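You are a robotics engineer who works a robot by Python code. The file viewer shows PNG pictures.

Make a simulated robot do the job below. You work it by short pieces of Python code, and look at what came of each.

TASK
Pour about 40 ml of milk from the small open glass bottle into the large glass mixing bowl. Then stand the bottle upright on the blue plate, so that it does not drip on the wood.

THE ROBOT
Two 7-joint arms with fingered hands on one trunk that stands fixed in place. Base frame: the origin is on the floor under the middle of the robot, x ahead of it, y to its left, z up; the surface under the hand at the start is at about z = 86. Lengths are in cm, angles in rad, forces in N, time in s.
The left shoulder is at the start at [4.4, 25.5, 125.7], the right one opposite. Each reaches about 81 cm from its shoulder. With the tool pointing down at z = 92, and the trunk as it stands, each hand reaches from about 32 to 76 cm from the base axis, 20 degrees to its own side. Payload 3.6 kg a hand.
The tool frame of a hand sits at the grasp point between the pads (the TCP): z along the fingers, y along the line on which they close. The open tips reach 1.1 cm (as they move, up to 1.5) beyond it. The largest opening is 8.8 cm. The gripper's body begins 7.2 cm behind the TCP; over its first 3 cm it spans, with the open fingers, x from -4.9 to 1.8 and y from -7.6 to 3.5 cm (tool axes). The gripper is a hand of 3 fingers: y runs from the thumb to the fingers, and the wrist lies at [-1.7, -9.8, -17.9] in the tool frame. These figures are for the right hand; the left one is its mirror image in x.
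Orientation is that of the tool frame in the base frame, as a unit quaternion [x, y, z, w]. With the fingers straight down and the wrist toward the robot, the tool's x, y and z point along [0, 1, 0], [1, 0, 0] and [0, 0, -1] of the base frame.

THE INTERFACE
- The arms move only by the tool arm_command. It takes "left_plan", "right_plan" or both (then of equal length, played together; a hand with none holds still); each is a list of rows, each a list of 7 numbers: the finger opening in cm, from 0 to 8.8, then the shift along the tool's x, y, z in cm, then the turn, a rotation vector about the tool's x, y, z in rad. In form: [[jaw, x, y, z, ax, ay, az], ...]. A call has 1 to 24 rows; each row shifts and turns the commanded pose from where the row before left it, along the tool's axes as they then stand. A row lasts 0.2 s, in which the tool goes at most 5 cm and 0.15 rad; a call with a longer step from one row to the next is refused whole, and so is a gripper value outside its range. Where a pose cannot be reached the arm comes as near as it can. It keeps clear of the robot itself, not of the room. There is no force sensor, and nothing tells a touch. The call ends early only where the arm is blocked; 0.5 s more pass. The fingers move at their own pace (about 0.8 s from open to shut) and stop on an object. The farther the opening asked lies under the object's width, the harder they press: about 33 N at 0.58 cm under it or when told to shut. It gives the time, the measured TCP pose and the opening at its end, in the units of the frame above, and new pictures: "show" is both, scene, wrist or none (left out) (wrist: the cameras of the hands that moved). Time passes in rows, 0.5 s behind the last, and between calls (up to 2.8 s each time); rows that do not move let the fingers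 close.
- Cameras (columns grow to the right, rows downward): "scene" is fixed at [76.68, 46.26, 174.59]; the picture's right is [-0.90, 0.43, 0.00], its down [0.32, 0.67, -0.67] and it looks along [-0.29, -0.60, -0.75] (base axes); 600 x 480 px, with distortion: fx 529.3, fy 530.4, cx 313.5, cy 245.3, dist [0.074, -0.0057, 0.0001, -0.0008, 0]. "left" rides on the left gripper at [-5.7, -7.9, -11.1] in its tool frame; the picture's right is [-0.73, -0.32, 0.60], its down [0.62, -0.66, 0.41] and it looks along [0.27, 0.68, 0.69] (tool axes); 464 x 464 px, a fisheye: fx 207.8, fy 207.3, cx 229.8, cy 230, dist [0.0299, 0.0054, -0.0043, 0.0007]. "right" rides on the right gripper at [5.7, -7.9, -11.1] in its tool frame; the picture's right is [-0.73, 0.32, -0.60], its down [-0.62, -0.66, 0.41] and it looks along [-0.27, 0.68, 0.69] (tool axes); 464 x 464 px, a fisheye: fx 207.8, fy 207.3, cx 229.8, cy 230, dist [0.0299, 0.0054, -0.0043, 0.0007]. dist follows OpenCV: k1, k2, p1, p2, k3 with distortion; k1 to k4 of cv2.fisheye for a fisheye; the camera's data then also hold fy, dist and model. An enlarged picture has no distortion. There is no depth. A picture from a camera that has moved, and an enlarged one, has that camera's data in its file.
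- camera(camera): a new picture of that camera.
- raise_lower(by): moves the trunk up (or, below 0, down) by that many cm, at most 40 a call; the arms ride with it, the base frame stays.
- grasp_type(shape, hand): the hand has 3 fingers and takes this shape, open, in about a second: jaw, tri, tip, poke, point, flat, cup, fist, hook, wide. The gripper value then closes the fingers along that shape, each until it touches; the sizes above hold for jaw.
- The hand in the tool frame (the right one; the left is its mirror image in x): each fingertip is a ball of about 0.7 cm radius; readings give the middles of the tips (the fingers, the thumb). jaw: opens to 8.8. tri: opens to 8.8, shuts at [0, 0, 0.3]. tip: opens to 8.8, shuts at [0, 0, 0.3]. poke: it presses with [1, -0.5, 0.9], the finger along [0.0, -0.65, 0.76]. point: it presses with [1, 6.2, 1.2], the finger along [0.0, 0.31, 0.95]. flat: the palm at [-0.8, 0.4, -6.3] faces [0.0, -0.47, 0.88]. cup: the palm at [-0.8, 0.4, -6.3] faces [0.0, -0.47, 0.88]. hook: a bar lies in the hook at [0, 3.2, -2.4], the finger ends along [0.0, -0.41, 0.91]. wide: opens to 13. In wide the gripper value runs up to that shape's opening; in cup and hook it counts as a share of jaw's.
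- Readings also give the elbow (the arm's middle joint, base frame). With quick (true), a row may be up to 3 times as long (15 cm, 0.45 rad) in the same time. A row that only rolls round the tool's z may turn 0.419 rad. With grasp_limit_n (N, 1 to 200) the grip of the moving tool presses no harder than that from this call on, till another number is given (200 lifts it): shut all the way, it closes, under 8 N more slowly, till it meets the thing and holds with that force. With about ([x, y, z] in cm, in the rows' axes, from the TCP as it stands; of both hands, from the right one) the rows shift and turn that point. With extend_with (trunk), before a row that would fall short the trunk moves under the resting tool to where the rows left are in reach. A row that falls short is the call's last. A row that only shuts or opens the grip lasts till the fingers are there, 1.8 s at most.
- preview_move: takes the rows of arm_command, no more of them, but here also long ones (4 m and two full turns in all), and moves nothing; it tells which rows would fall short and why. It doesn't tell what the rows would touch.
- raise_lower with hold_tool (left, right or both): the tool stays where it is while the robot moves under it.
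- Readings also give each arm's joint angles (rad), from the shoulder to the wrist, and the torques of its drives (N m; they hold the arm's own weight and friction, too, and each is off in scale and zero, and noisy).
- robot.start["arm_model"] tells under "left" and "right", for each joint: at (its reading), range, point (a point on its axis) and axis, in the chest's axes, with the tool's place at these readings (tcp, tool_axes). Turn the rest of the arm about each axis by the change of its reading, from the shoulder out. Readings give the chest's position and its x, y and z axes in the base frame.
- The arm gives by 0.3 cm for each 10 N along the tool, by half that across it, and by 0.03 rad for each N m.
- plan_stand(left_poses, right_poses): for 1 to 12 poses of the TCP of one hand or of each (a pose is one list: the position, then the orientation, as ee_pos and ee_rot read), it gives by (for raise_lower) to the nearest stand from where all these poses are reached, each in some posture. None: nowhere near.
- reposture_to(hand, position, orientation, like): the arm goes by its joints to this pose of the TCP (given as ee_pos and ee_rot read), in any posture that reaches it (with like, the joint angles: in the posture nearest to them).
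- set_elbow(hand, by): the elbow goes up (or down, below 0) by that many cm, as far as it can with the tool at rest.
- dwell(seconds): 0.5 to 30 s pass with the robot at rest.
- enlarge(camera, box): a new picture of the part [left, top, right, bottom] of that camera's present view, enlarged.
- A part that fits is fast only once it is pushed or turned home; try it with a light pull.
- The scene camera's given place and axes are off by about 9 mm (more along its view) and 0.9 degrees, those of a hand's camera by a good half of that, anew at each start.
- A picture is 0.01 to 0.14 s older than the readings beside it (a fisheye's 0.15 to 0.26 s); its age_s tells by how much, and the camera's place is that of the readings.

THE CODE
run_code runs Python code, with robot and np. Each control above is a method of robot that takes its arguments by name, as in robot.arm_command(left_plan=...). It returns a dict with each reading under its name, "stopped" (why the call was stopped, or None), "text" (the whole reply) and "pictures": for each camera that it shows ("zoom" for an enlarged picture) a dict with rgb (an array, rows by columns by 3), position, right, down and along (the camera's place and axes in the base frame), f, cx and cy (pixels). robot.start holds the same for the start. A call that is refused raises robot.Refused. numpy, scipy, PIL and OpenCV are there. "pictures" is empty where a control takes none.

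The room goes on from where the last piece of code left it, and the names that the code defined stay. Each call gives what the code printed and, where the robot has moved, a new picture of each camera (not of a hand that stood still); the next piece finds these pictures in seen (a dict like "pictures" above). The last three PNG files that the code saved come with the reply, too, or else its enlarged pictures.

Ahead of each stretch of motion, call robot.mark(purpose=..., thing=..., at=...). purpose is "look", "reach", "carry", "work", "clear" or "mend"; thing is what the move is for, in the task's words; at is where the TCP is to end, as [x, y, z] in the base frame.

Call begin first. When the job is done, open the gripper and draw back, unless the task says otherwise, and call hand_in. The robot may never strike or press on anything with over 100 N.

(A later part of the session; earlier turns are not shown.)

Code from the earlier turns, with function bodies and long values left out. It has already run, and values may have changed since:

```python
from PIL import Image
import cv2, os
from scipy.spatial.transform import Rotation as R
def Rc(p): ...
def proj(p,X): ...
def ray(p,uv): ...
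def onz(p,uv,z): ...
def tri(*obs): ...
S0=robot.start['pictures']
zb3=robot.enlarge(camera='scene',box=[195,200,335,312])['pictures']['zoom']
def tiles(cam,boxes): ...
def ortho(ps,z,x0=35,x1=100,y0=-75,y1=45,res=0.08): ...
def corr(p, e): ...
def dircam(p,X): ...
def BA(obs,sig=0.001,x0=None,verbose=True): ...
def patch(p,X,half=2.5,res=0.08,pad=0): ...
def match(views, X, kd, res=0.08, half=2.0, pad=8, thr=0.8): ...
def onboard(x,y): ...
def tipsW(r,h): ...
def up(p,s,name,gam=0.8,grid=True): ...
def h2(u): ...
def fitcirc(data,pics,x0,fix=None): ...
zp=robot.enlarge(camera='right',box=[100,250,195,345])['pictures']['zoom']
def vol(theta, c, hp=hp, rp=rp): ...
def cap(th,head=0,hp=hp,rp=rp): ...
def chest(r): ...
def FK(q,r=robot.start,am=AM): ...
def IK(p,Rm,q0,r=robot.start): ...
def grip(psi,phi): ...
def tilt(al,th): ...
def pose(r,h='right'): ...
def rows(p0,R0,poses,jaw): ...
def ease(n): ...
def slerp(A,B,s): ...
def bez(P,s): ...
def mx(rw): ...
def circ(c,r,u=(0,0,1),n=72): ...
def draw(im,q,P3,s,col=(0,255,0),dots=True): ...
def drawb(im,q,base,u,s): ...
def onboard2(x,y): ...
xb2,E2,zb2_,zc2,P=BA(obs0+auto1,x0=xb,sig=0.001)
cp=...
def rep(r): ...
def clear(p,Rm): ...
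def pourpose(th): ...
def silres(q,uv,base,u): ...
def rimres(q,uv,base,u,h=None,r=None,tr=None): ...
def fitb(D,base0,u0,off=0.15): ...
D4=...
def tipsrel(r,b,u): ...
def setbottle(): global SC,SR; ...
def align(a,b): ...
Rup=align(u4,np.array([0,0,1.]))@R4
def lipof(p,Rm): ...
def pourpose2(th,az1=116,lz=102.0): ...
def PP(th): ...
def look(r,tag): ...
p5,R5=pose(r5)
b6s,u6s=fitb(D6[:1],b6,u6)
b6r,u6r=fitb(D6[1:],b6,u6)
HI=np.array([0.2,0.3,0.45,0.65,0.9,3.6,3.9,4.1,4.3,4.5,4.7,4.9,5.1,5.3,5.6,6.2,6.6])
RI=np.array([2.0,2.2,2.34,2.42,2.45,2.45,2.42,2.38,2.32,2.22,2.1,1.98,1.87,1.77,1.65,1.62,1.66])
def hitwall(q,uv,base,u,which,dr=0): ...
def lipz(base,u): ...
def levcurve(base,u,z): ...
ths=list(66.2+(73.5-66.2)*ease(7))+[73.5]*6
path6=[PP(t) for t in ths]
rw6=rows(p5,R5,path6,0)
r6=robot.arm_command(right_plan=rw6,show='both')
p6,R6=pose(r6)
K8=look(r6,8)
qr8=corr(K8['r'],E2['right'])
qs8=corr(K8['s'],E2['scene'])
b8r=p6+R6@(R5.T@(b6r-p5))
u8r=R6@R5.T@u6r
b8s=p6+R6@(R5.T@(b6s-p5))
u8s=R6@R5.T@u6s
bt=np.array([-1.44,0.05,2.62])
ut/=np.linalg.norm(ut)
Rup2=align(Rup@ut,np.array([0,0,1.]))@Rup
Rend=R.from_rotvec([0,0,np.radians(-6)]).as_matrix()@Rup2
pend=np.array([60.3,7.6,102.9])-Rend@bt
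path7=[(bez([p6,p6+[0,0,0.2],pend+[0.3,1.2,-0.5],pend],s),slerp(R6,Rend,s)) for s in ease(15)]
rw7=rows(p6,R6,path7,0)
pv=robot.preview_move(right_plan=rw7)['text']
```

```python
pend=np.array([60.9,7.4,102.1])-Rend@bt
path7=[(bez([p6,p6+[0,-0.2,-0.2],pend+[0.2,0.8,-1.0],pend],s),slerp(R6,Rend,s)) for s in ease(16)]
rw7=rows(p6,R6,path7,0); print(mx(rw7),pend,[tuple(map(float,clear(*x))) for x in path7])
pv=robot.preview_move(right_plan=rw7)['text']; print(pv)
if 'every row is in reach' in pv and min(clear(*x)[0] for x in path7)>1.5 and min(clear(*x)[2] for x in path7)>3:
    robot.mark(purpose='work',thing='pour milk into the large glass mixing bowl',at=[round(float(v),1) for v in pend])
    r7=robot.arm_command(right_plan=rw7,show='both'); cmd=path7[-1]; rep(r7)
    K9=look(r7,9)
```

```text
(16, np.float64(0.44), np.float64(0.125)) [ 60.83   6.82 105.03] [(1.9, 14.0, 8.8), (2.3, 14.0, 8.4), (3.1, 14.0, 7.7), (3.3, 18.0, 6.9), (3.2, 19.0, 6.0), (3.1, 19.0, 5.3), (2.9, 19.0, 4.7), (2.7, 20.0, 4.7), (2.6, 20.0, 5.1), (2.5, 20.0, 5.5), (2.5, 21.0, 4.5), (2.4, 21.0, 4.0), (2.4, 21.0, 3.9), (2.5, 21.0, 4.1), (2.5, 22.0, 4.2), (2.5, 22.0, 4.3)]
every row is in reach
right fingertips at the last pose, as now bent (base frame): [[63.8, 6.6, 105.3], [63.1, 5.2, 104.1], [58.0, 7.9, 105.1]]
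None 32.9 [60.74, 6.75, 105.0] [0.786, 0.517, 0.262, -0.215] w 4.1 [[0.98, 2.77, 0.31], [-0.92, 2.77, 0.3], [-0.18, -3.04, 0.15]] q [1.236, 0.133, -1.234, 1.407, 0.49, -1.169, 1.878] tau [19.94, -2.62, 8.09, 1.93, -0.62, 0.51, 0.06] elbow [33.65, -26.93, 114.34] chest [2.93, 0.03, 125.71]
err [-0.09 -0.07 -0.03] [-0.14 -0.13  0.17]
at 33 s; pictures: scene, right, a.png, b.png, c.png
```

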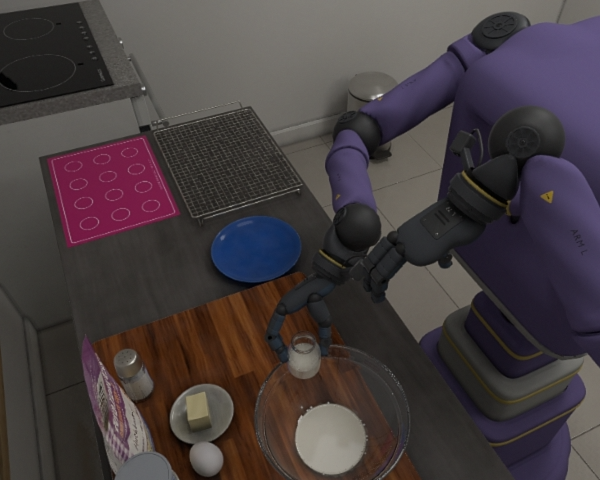

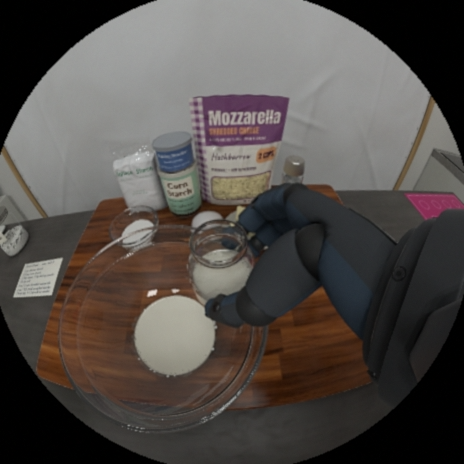

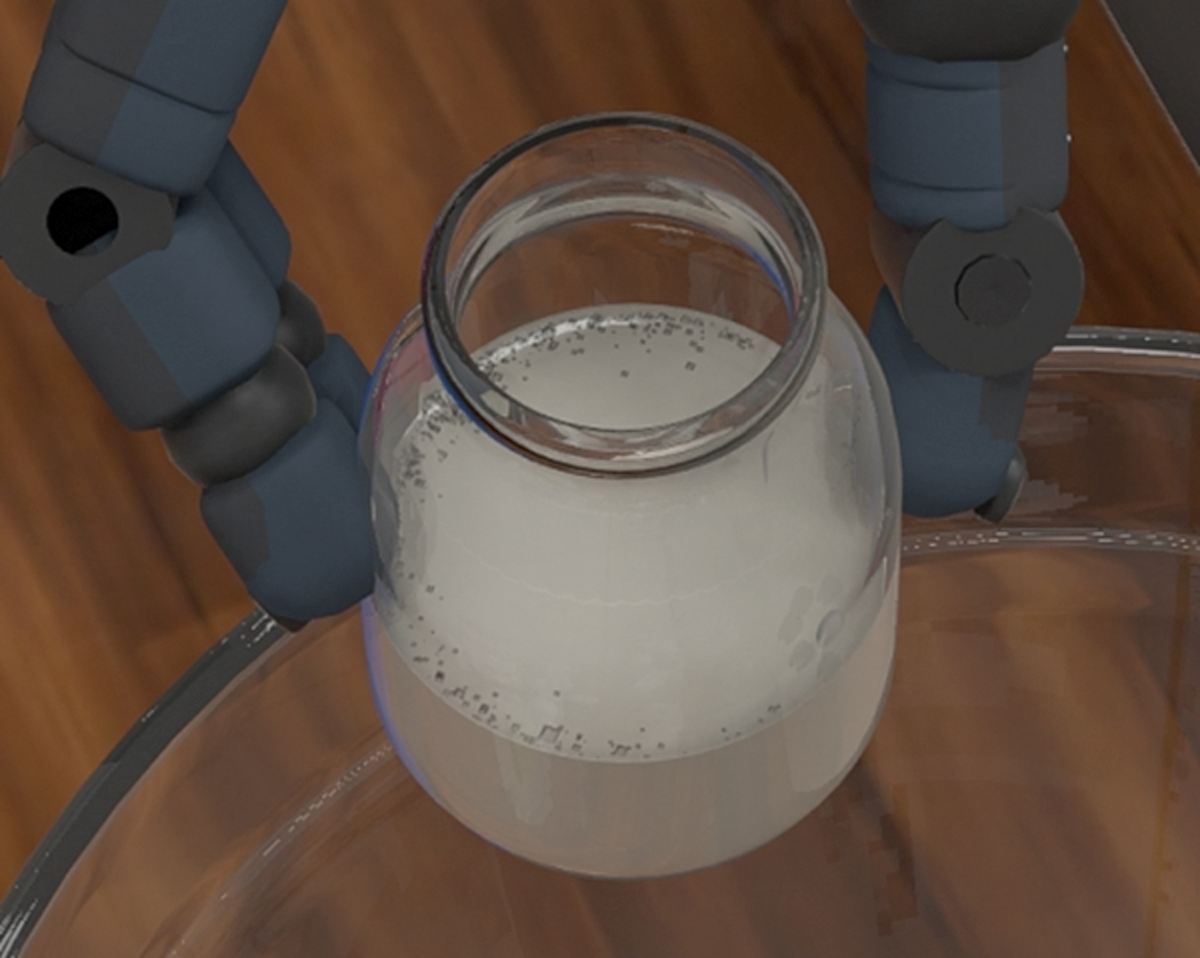

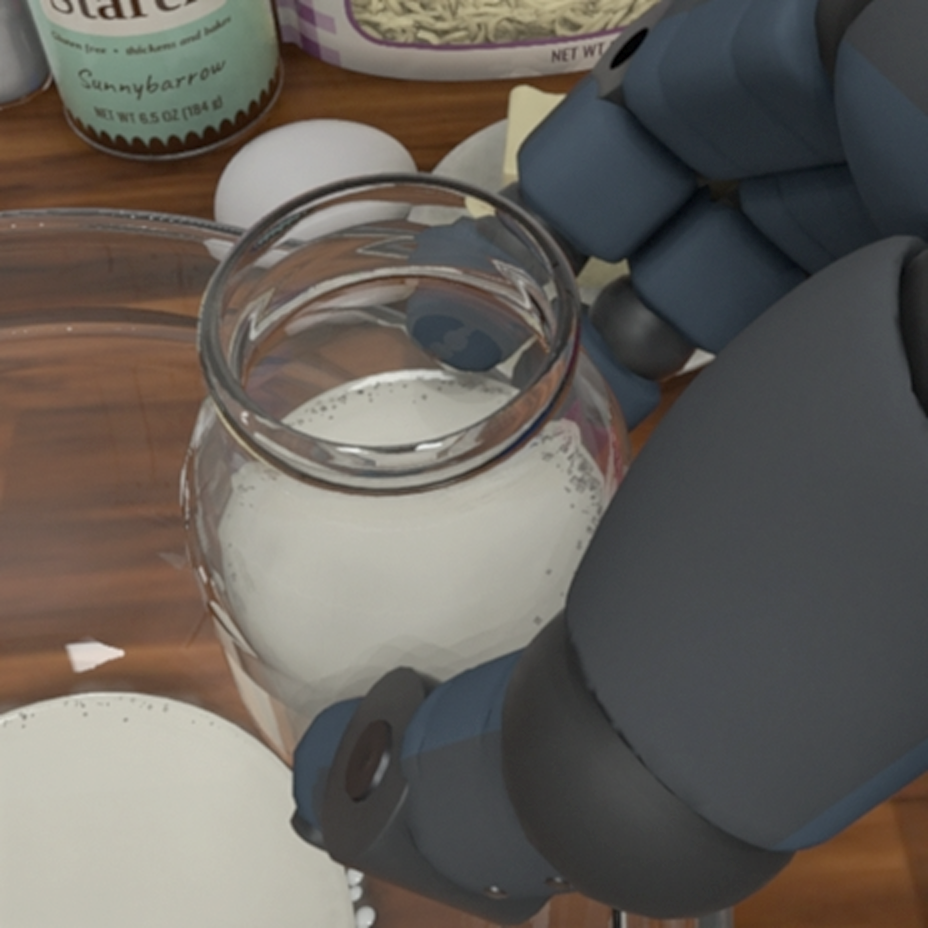

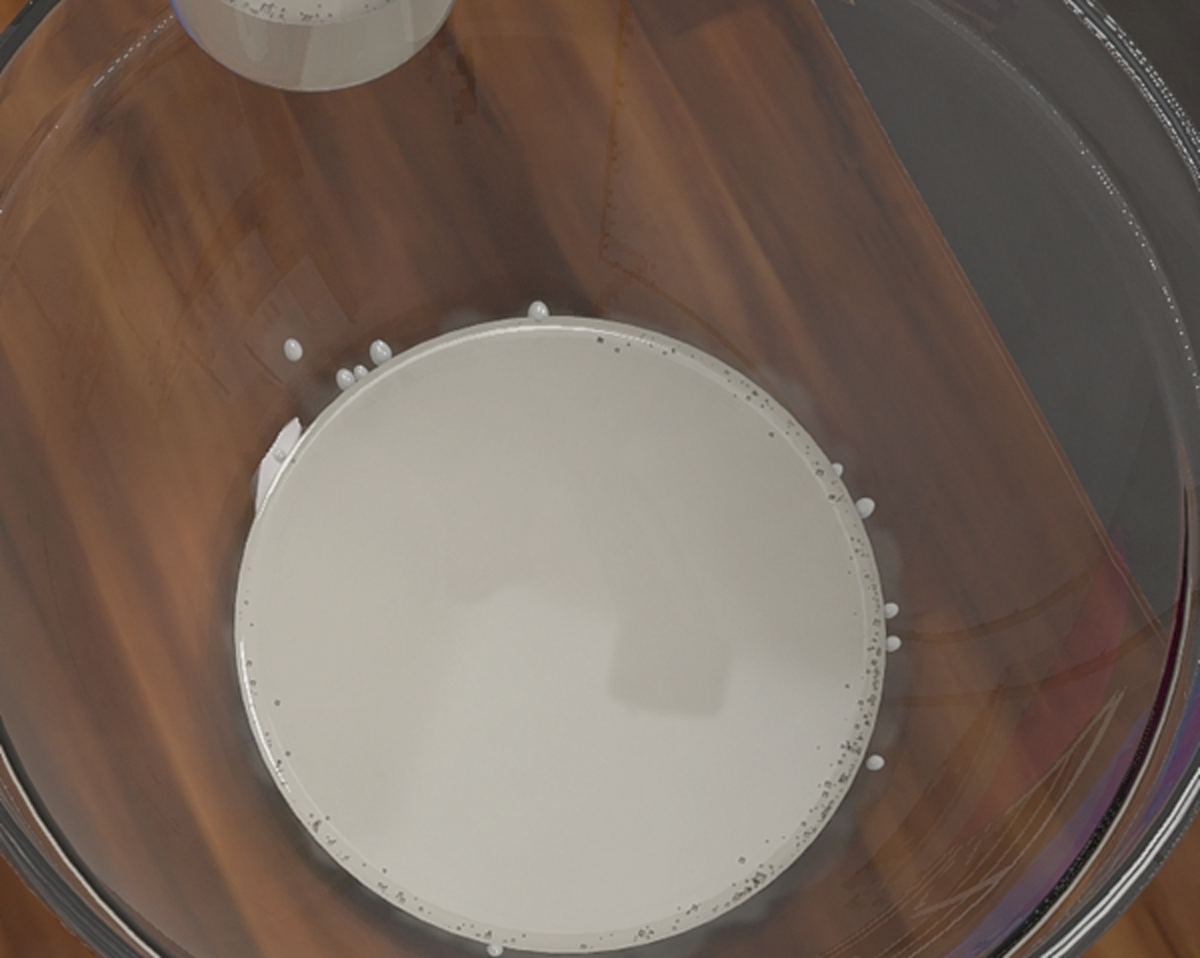

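```python
p7,R7=pose(r7)
qs9,qr9=corr(K9['s'],E2['scene']),corr(K9['r'],E2['right'])
D9=[(qs9,[(630,111),(530,133),(455,195),(421,290),(435,370),(500,442),(620,479),(730,450),(800,380),(828,280),(800,195),(730,135)],[(420,304),(385,345),(363,410),(357,470),(364,620),(368,670),(390,740),(440,812),(520,860),(620,880),(720,862),(810,812),(870,740),(893,660),(900,560),(902,480),(890,395),(862,335),(828,288)]),
(qr9,D4[2][1],D4[2][2])]
b9,u9=fitb(D9,p7+R7@bt,R7@ut); print('tool',R7.T@(b9-p7),R7.T@u9)
for d,near,far in ((D9[0],[(385,630),(430,688),(490,728),(560,753),(630,762),(700,753),(770,724),(830,678),(875,615)],[(520,328),(580,308),(640,303),(700,311),(760,335)]),(D9[1],[(228,630),(260,682),(300,712)],[(290,415),(350,380),(420,369)])):
    b_,u_=fitb([d],b9,u9); zn=(hitwall(d[0],near,b_,u_,'near')-b_)@u_; zf=(hitwall(d[0],far,b_,u_,'far')-b_)@u_; print(zn,zf,'V left',vol(0,np.nanmedian(zn),HI,RI),vol(0,np.nanmedian(zf),HI,RI))
# inner radius from the free surface's outline
c_,e=fitcirc({'s':h2([(385,630),(430,688),(490,728),(560,753),(630,762),(700,753),(770,724),(830,678),(875,615),(520,328),(580,308),(640,303),(700,311),(760,335)])},{'s':qs9},np.r_[b9[:2],b9[2]+2.5,2.4],fix=fitb([D9[0]],b9,u9)[0][:2]); print(c_,e)
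zp2=robot.enlarge(camera='scene',box=[200,205,315,295])['pictures']['zoom']; up(zp2,2,'a.png',gam=0.6)
zp3=robot.enlarge(camera='left',box=[400,130,464,215])['pictures']['zoom']; up(zp3,2,'b.png',gam=0.6)
```

```text
base [ 60.85   7.33 102.13] u [ -0.7  -0.3 100. ] tilt 0.4 az -152.6 sd deg [0.24 0.24] rms 1.02 off [-0.26 -0.03 -0.12  0.26  0.03  0.12]
tool [-1.38  0.07  2.59] [ 0.63 -0.07 -0.77]
base [ 60.51   7.13 101.65] u [ -0.9  -1.1 100. ] tilt 0.8 az -129.5 sd deg [0.38 0.27] rms 0.9 off [ 0.  0. -0.]
[2.23 2.41 2.5  2.52 2.49 2.48 2.5  2.48 2.34] [2.55 2.6  2.61 2.6  2.56] V left 41.955617408694174 44.07029065941292
base [ 61.09   7.35 102.25] u [ -0.4   0.  100. ] tilt 0.2 az 173.8 sd deg [0.44 0.61] rms 0.93 off [-0.  0. -0.]
[2.8  2.31 2.35] [2.37 2.44 2.4 ] V left 39.38779988996427 40.29408842598659
base [ 60.51   7.13 101.65] u [ -0.9  -1.1 100. ] tilt 0.8 az -129.5 sd deg [0.38 0.27] rms 0.9 off [ 0.  0. -0.]
[104.24   2.46] 0.017536290518101624
at 33 s; pictures: a.png, b.png
```

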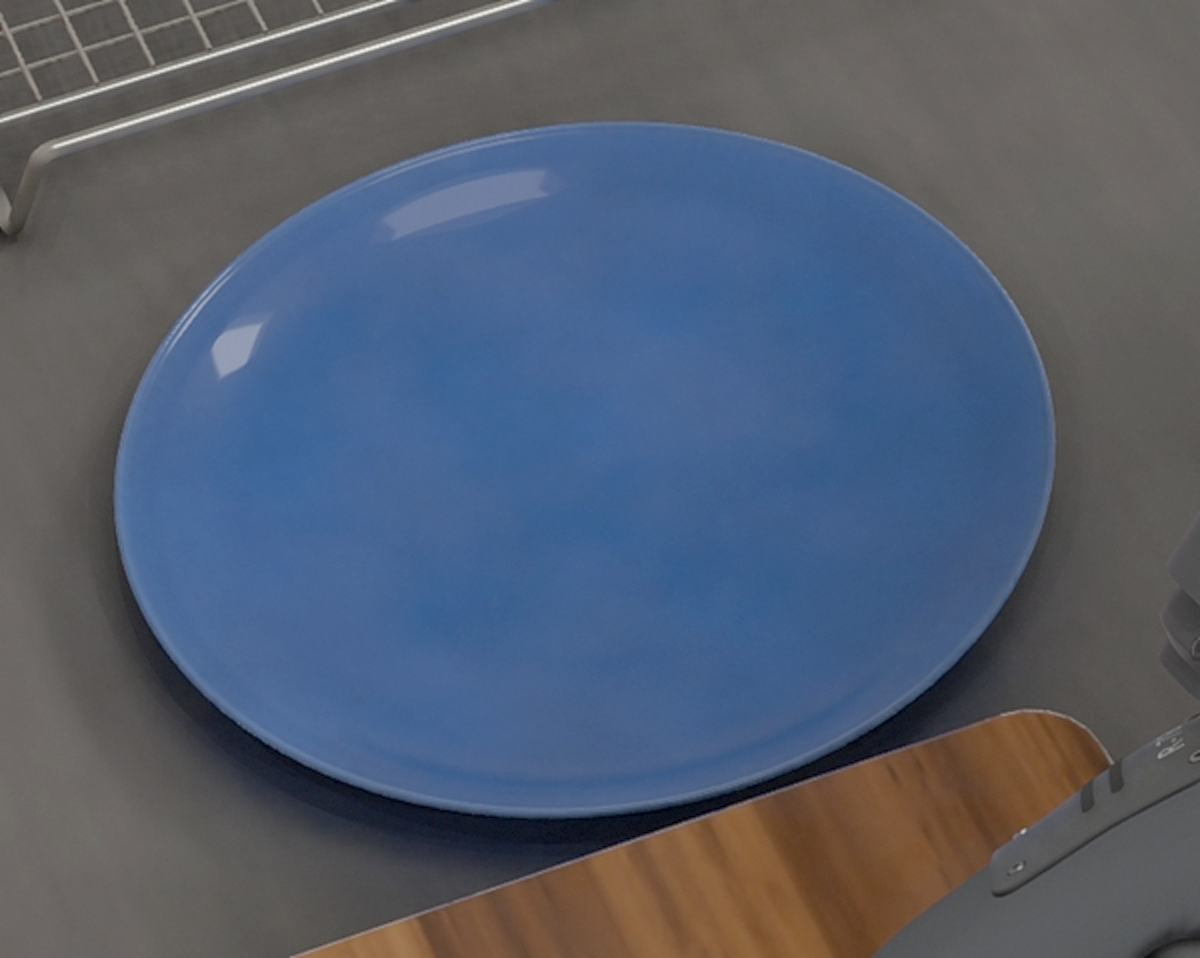

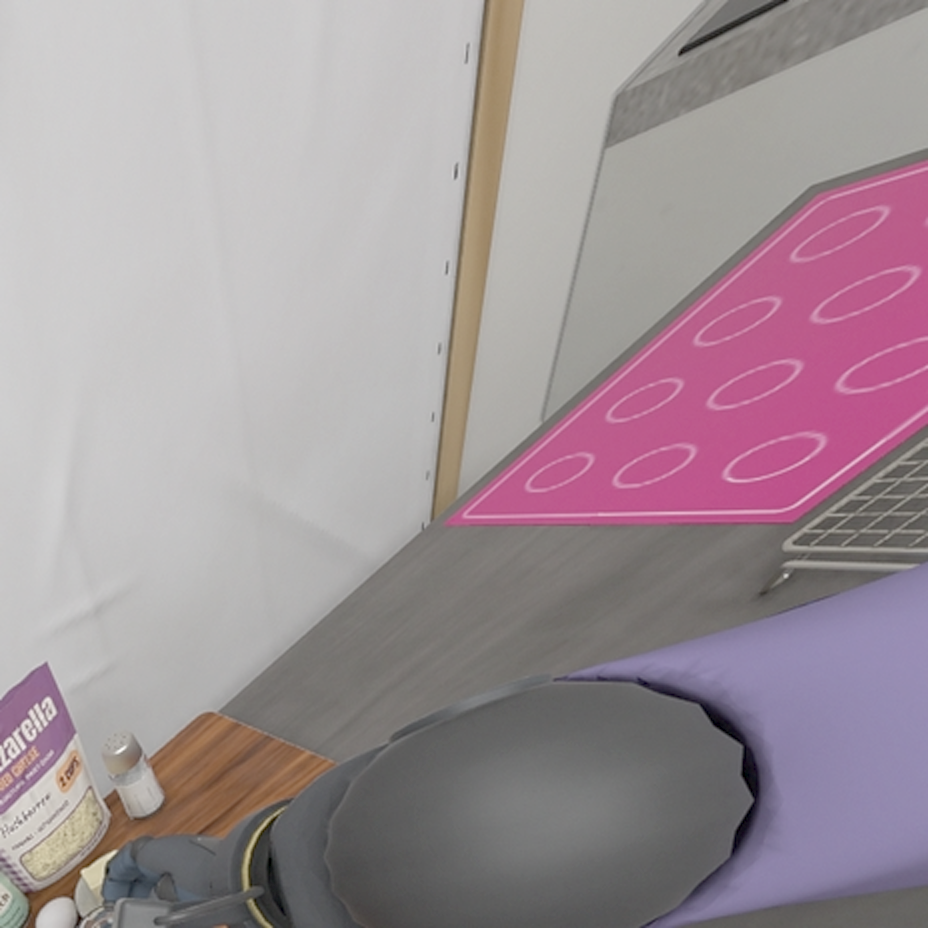

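```python
def ppatch(p,c,z,half=5.0,res=0.1):
    g=np.arange(-half,half+1e-6,res); Yy,Xx=np.meshgrid(c[1]-g,c[0]-g); Pp=np.c_[Xx.ravel(),Yy.ravel(),np.full(Xx.size,z)]
    uv=proj(p,Pp).reshape(Xx.shape+(2,)).astype(np.float32)
    im=cv2.remap(p['rgb'].astype(np.float32),uv[...,0],uv[...,1],cv2.INTER_LINEAR); im=np.log(im+3)
    return cv2.GaussianBlur(im,(0,0),2)-cv2.GaussianBlur(im,(0,0),14)
qa,qb,qc=corr(zp2,E2['scene']),corr(zp,E2['right']),corr(zb3,E2['scene'])
for z in np.arange(85.8,88.3,0.2):
    a,b,c=[ppatch(q,cp[:2],z) for q in (qa,qb,qc)]
    print(round(z,1),[round(np.corrcoef(a[...,k].ravel(),b[...,k].ravel())[0,1],3) for k in range(3)],[round(np.corrcoef(c[...,k].ravel(),b[...,k].ravel())[0,1],3) for k in range(3)])
a,b=[ppatch(q,cp[:2],87) for q in (qa,qb)]
Image.fromarray(cv2.resize(np.clip(128+np.hstack([a,b])*2500,0,255).astype(np.uint8),None,fx=4,fy=4)).save('a.png')
```

```text
85.8 [np.float64(0.131), np.float64(0.216), np.float64(0.295)] [np.float64(0.136), np.float64(0.294), np.float64(0.451)]
86.0 [np.float64(0.277), np.float64(0.328), np.float64(0.394)] [np.float64(0.273), np.float64(0.399), np.float64(0.545)]
86.2 [np.float64(0.431), np.float64(0.446), np.float64(0.509)] [np.float64(0.425), np.float64(0.521), np.float64(0.663)]
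86.4 [np.float64(0.59), np.float64(0.57), np.float64(0.617)] [np.float64(0.574), np.float64(0.64), np.float64(0.769)]
86.6 [np.float64(0.725), np.float64(0.687), np.float64(0.72)] [np.float64(0.711), np.float64(0.756), np.float64(0.87)]
86.8 [np.float64(0.825), np.float64(0.773), np.float64(0.787)] [np.float64(0.806), np.float64(0.835), np.float64(0.935)]
87.0 [np.float64(0.865), np.float64(0.803), np.float64(0.808)] [np.float64(0.845), np.float64(0.862), np.float64(0.951)]
87.2 [np.float64(0.835), np.float64(0.768), np.float64(0.768)] [np.float64(0.818), np.float64(0.834), np.float64(0.915)]
87.4 [np.float64(0.749), np.float64(0.69), np.float64(0.684)] [np.float64(0.735), np.float64(0.757), np.float64(0.836)]
87.6 [np.float64(0.623), np.float64(0.571), np.float64(0.576)] [np.float64(0.615), np.float64(0.652), np.float64(0.735)]
87.8 [np.float64(0.484), np.float64(0.453), np.float64(0.464)] [np.float64(0.479), np.float64(0.538), np.float64(0.629)]
88.0 [np.float64(0.346), np.float64(0.337), np.float64(0.364)] [np.float64(0.346), np.float64(0.442), np.float64(0.535)]
88.2 [np.float64(0.226), np.float64(0.25), np.float64(0.282)] [np.float64(0.231), np.float64(0.357), np.float64(0.457)]
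at 33 s; pictures: a.png
```

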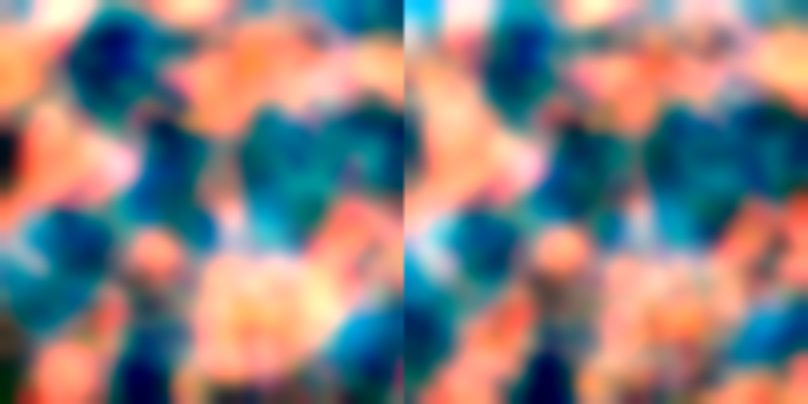

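```python
bt=R7.T@(b9-p7); ut=R7.T@u9; setbottle()
Rpl=R.from_rotvec([0,0,np.radians(-22)]).as_matrix()@align(u9,np.array([0,0,1.]))@R7
ppl=np.array([54.9,-31.6,87.0+0.45])-Rpl@bt
t=np.arange(1,25)/24; ss=10*t**3-15*t**4+6*t**5; ss=0.5*ss+0.5*ease(24)
path8=[(bez([p7,p7+[-1,-12,1.5],np.array([55,-31,105]),ppl+[0,0,8],ppl],s),slerp(R7,Rpl,min(1,s/0.9))) for s in ss]
rw8=rows(p7,R7,path8,0); print(mx(rw8),ppl,min(clear(*x)[0] for x in path8),min(clear(*x)[2] for x in path8)); print(np.array([x[0]+x[1]@bt for x in path8]))
pv=robot.preview_move(right_plan=rw8)['text']; print(pv)
bb=np.array([x[0]+x[1]@bt for x in path8])
if 'every row is in reach' in pv and min(clear(*x)[0] for x in path8)>1.7 and bb[bb[:,1]>-25,2].min()>93:
    robot.mark(purpose='carry',thing='small open glass bottle',at=[round(float(v),1) for v in ppl-[0,0,0.45]])
    r8=robot.arm_command(right_plan=rw8,show='both'); cmd=path8[-1]; rep(r8)
    p8,R8=pose(r8); u=proj(corr(S0['scene'],E2['scene']),p8)[0]
    zs8=robot.enlarge(camera='scene',box=[int(u[0]-32),int(u[1]-25),int(u[0]+32),int(u[1]+25)])['pictures']['zoom']; up(zs8,2,'a.png',0.6)
    zr8=robot.enlarge(camera='right',box=[165,195,295,325])['pictures']['zoom']; up(zr8,2,'b.png')
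    zl8=robot.enlarge(camera='left',box=[405,135,464,205])['pictures']['zoom']; up(zl8,2,'c.png',0.6)
```

```text
(24, np.float64(4.18), np.float64(0.031)) [ 54.6  -32.1   90.33] 2.4 4.4
[[ 60.84   7.21 102.14]
 [ 60.8    6.79 102.19]
 [ 60.73   5.98 102.28]
 [ 60.6    4.68 102.39]
 [ 60.39   2.81 102.5 ]
 [ 60.08   0.32 102.58]
 [ 59.67  -2.77 102.58]
 [ 59.15  -6.39 102.46]
 [ 58.55 -10.36 102.17]
 [ 57.9  -14.45 101.66]
 [ 57.25 -18.42 100.91]
 [ 56.64 -22.    99.91]
 [ 56.11 -25.03  98.69]
 [ 55.68 -27.4   97.29]
 [ 55.37 -29.12  95.78]
 [ 55.16 -30.26  94.22]
 [ 55.03 -30.95  92.7 ]
 [ 54.96 -31.32  91.3 ]
 [ 54.93 -31.5   90.07]
 [ 54.91 -31.57  89.07]
 [ 54.9  -31.59  88.31]
 [ 54.9  -31.6   87.8 ]
 [ 54.9  -31.6   87.53]
 [ 54.9  -31.6   87.45]]
every row is in reach
right fingertips at the last pose, as now bent (base frame): [[57.3, -33.3, 90.5], [56.1, -34.3, 89.2], [52.4, -29.9, 90.3]]
None 38.4 [54.53, -32.06, 90.42] [0.872, 0.354, 0.296, -0.165] w 4.07 [[0.98, 2.77, 0.31], [-0.92, 2.77, 0.3], [-0.18, -3.04, 0.15]] q [0.71, 1.037, -1.087, 1.799, 0.291, -0.806, 2.14] tau [12.87, 8.19, 8.76, 1.92, -0.62, 0.31, 0.11] elbow [16.47, -50.91, 112.09] chest [2.82, -0.14, 125.77]
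err [-0.07  0.04  0.09] [ 0.43  0.08 -0.25]
at 38 s; pictures: scene, right, a.png, b.png, c.png
```

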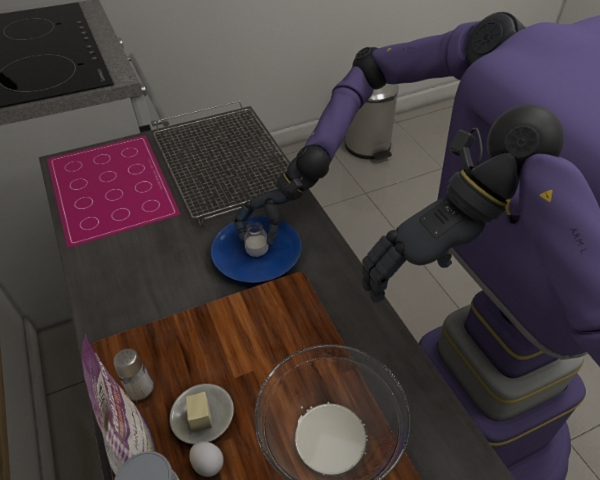

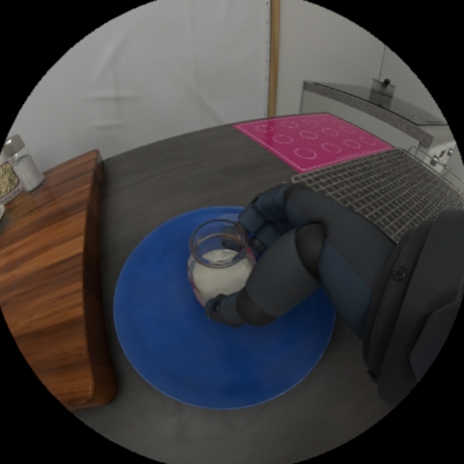

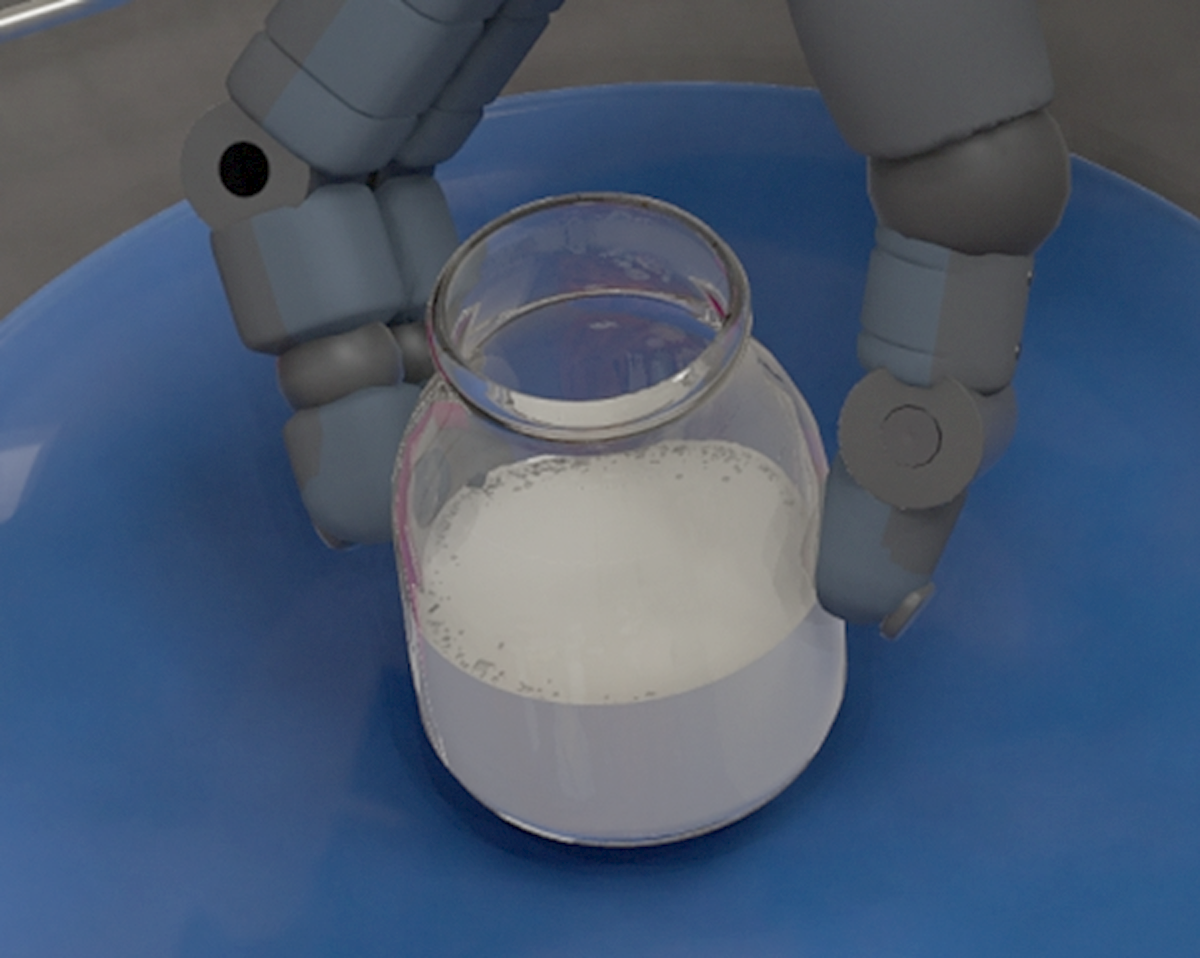

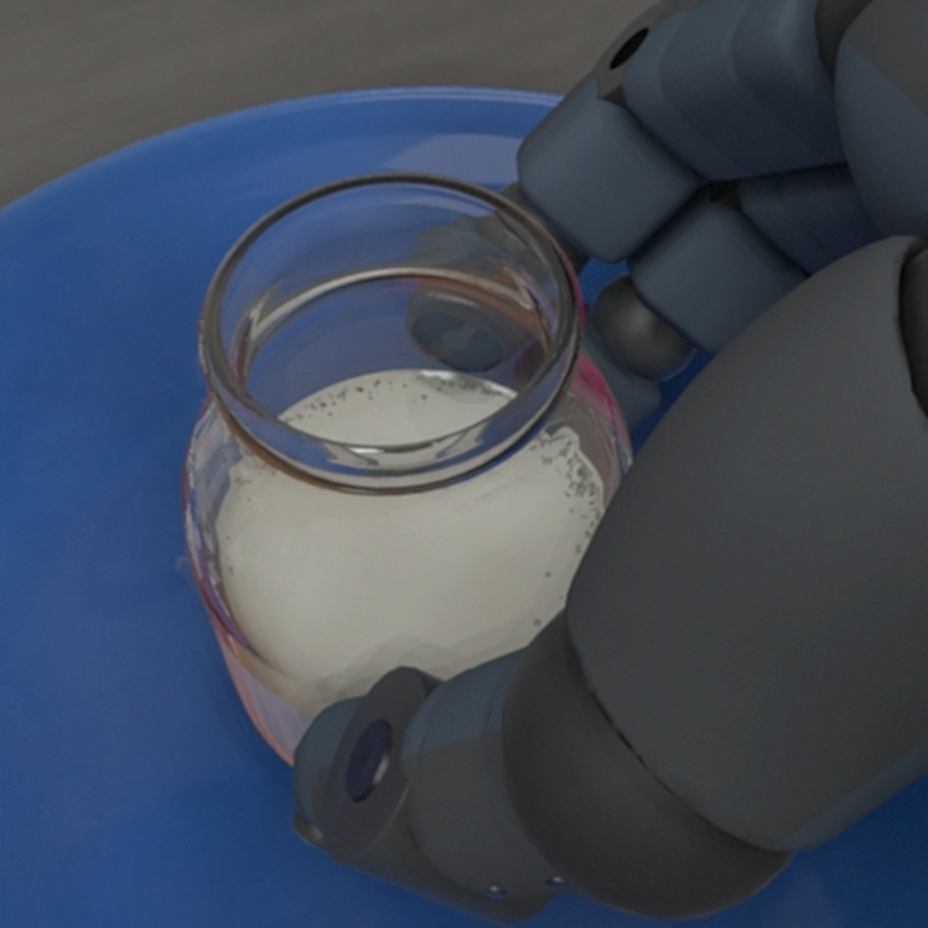

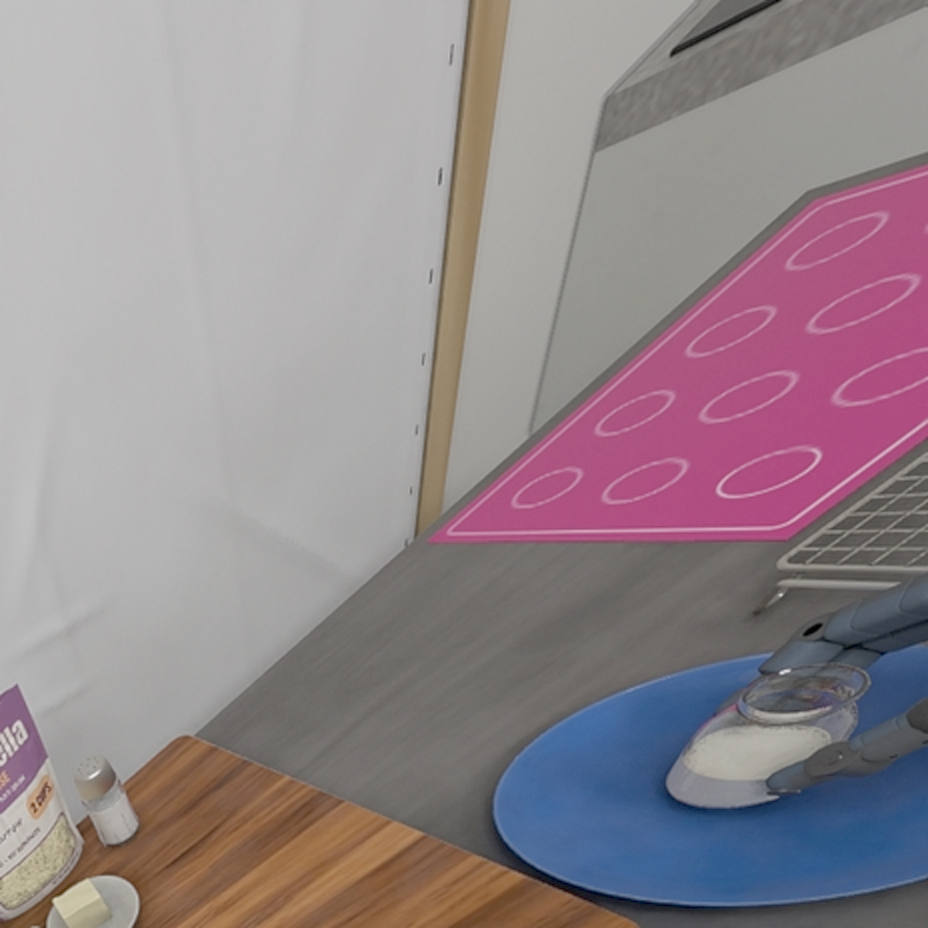

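```python
D8=[(corr(zs8,E2['scene']),[(600,191),(520,205),(455,252),(427,320),(445,378),(505,426),(590,443),(670,422),(730,372),(753,310),(735,255),(680,209)],[(436,375),(408,425),(392,490),(396,560),(412,660),(425,730),(460,785),(530,832),(620,848),(710,833),(785,785),(830,725),(846,670),(822,450),(795,385),(755,338)]),(corr(zr8,E2['right']),D4[2][1],D4[2][2])]
b8,u8=fitb(D8,p8+R8@bt,R8@ut); print(p8+R8@bt)
dz=float(np.clip(b8[2]-87.0+0.1,0.45,0.8)); print(dz)
path9=[(p8-[0,0,dz*s],R8) for s in ease(4)]
robot.mark(purpose='carry',thing='small open glass bottle',at=[round(float(v),1) for v in path9[-1][0]])
r9=robot.arm_command(right_plan=rows(p8,R8,path9,0),show='both'); cmd=path9[-1]; rep(r9)
zs9=robot.enlarge(camera='scene',box=[int(u[0]-32),int(u[1]-25),int(u[0]+32),int(u[1]+25)])['pictures']['zoom']; up(zs9,2,'a.png',0.6)
zr9=robot.enlarge(camera='right',box=[165,195,295,325])['pictures']['zoom']
a=cv2.cvtColor(zr8['rgb'],cv2.COLOR_RGB2GRAY);b=cv2.cvtColor(zr9['rgb'],cv2.COLOR_RGB2GRAY)
Image.fromarray(cv2.resize(np.dstack([a,b,b]),None,fx=2,fy=2)).save('b.png')
```

```text
base [ 54.91 -31.44  87.51] u [ -0.2  -0.6 100. ] tilt 0.4 az -107.8 sd deg [0.23 0.27] rms 1.23 off [-0.14  0.07  0.04  0.14 -0.07 -0.04]
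[ 54.82 -31.54  87.55]
0.6147196458215148
None 39.7 [54.51, -31.81, 89.71] [0.872, 0.354, 0.296, -0.165] w 4.07 [[0.98, 2.77, 0.31], [-0.92, 2.77, 0.3], [-0.18, -3.04, 0.15]] q [0.726, 1.03, -1.122, 1.778, 0.272, -0.791, 2.166] tau [11.91, 7.79, 8.55, 2.06, -0.57, 0.34, 0.08] elbow [16.76, -51.05, 112.17] chest [2.85, -0.04, 125.77]
err [-0.02  0.25 -0.1 ] [0. 0. 0.]
at 40 s; pictures: scene, right, a.png, b.png
```

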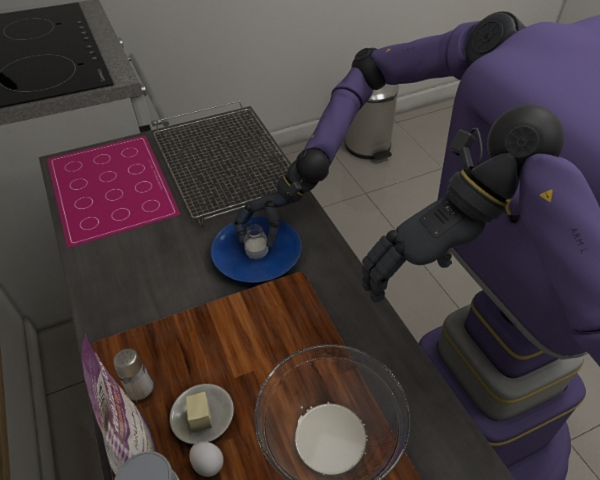

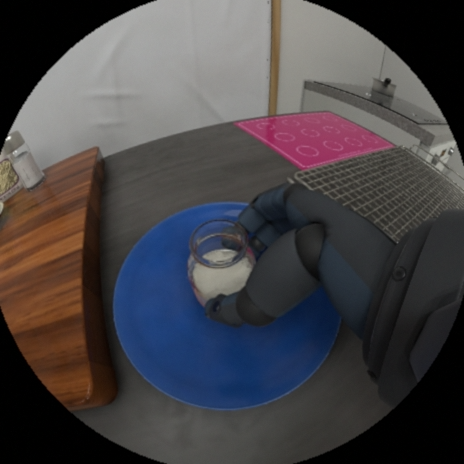

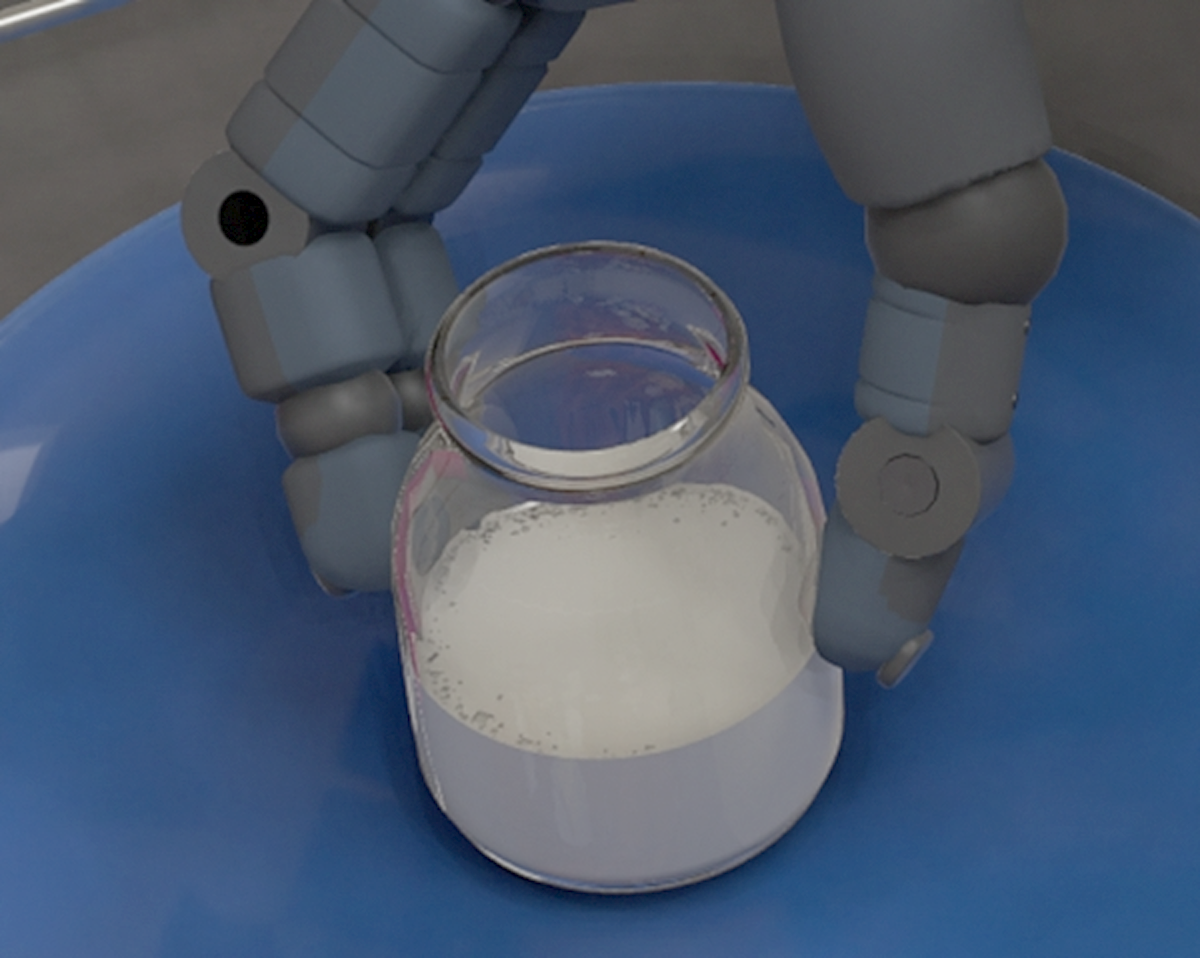

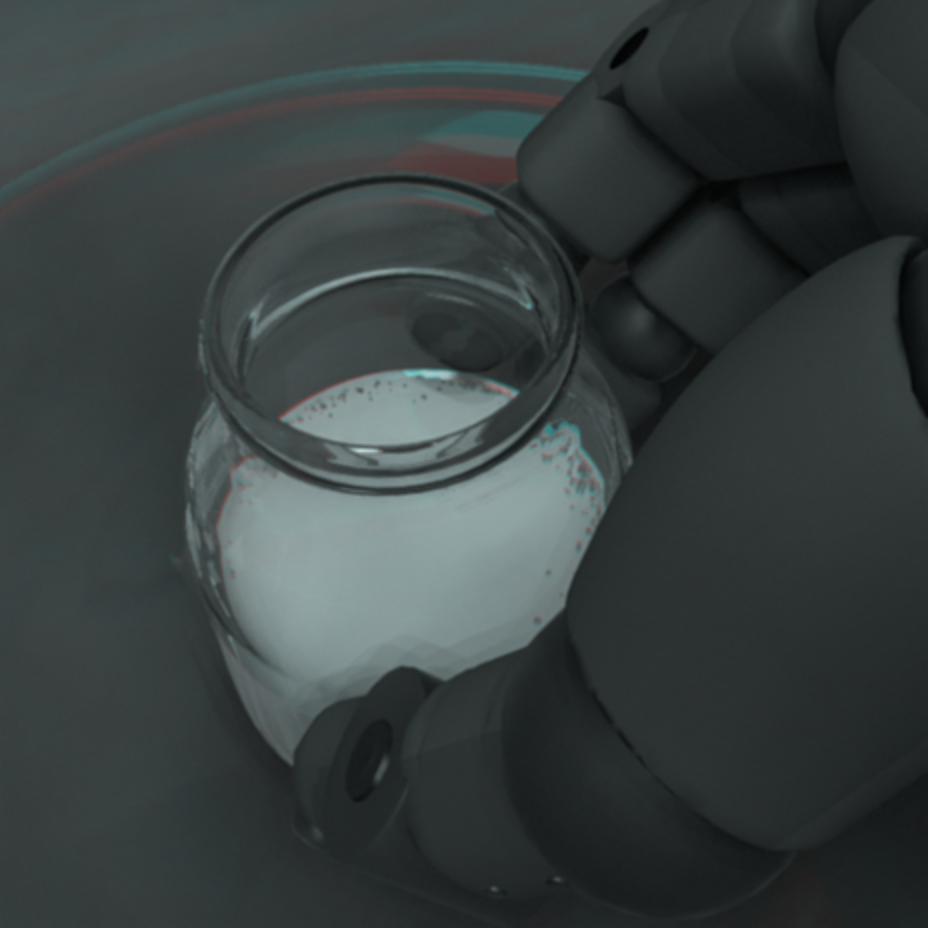

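```python
p9,R9=pose(r9)
pfin=p9-10*R9[:,2]+np.array([-3,-2,10])
pathA=[(p9,R9)]*5+[(bez([p9,p9-9*R9[:,2],pfin],s),R9) for s in ease(11)]
rwA=rows(p9,R9,pathA,[4.8,5.5,6.4,7.4,8.2]+[8.8]*11); print(mx(rwA),pfin)
pv=robot.preview_move(right_plan=rwA)['text']; print(pv)
if 'every row is in reach' in pv:
    robot.mark(purpose='clear',thing='small open glass bottle',at=[round(float(v),1) for v in pfin])
    rA=robot.arm_command(right_plan=rwA,show='both'); cmd=pathA[-1]; rep(rA)
    zsA=robot.enlarge(camera='scene',box=[int(u[0]-32),int(u[1]-25),int(u[0]+32),int(u[1]+25)])['pictures']['zoom']; up(zsA,2,'a.png',0.7)
    zA2=robot.enlarge(camera='scene',box=[80,200,440,480])['pictures']['zoom']; up(zA2,2,'b.png')
    zA3=robot.enlarge(camera='left',box=[200,120,450,370])['pictures']['zoom']; up(zA3,2,'c.png')
```

```text
(16, np.float64(2.88), np.float64(0.0)) [ 47.52 -38.78 107.41]
every row is in reach
right fingertips at the last pose, as now bent (base frame): [[50.3, -40.2, 107.6], [49.2, -41.2, 106.4], [45.4, -36.9, 107.4]]
None 44.9 [47.51, -39.16, 107.53] [0.872, 0.354, 0.296, -0.165] w 8.33 [[1.0, 5.19, 0.39], [-1.06, 5.18, 0.45], [0.02, -5.29, 0.1]] q [0.848, 1.566, -0.946, 2.199, 0.794, -0.838, 1.977] tau [7.44, 9.61, 8.23, 0.32, -0.52, 0.36, 0.07] elbow [7.16, -56.6, 125.14] chest [2.8, -0.07, 125.77]
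err [-0.01 -0.38  0.12] [0. 0. 0.]
at 45 s; pictures: scene, right, a.png, b.png, c.png
```

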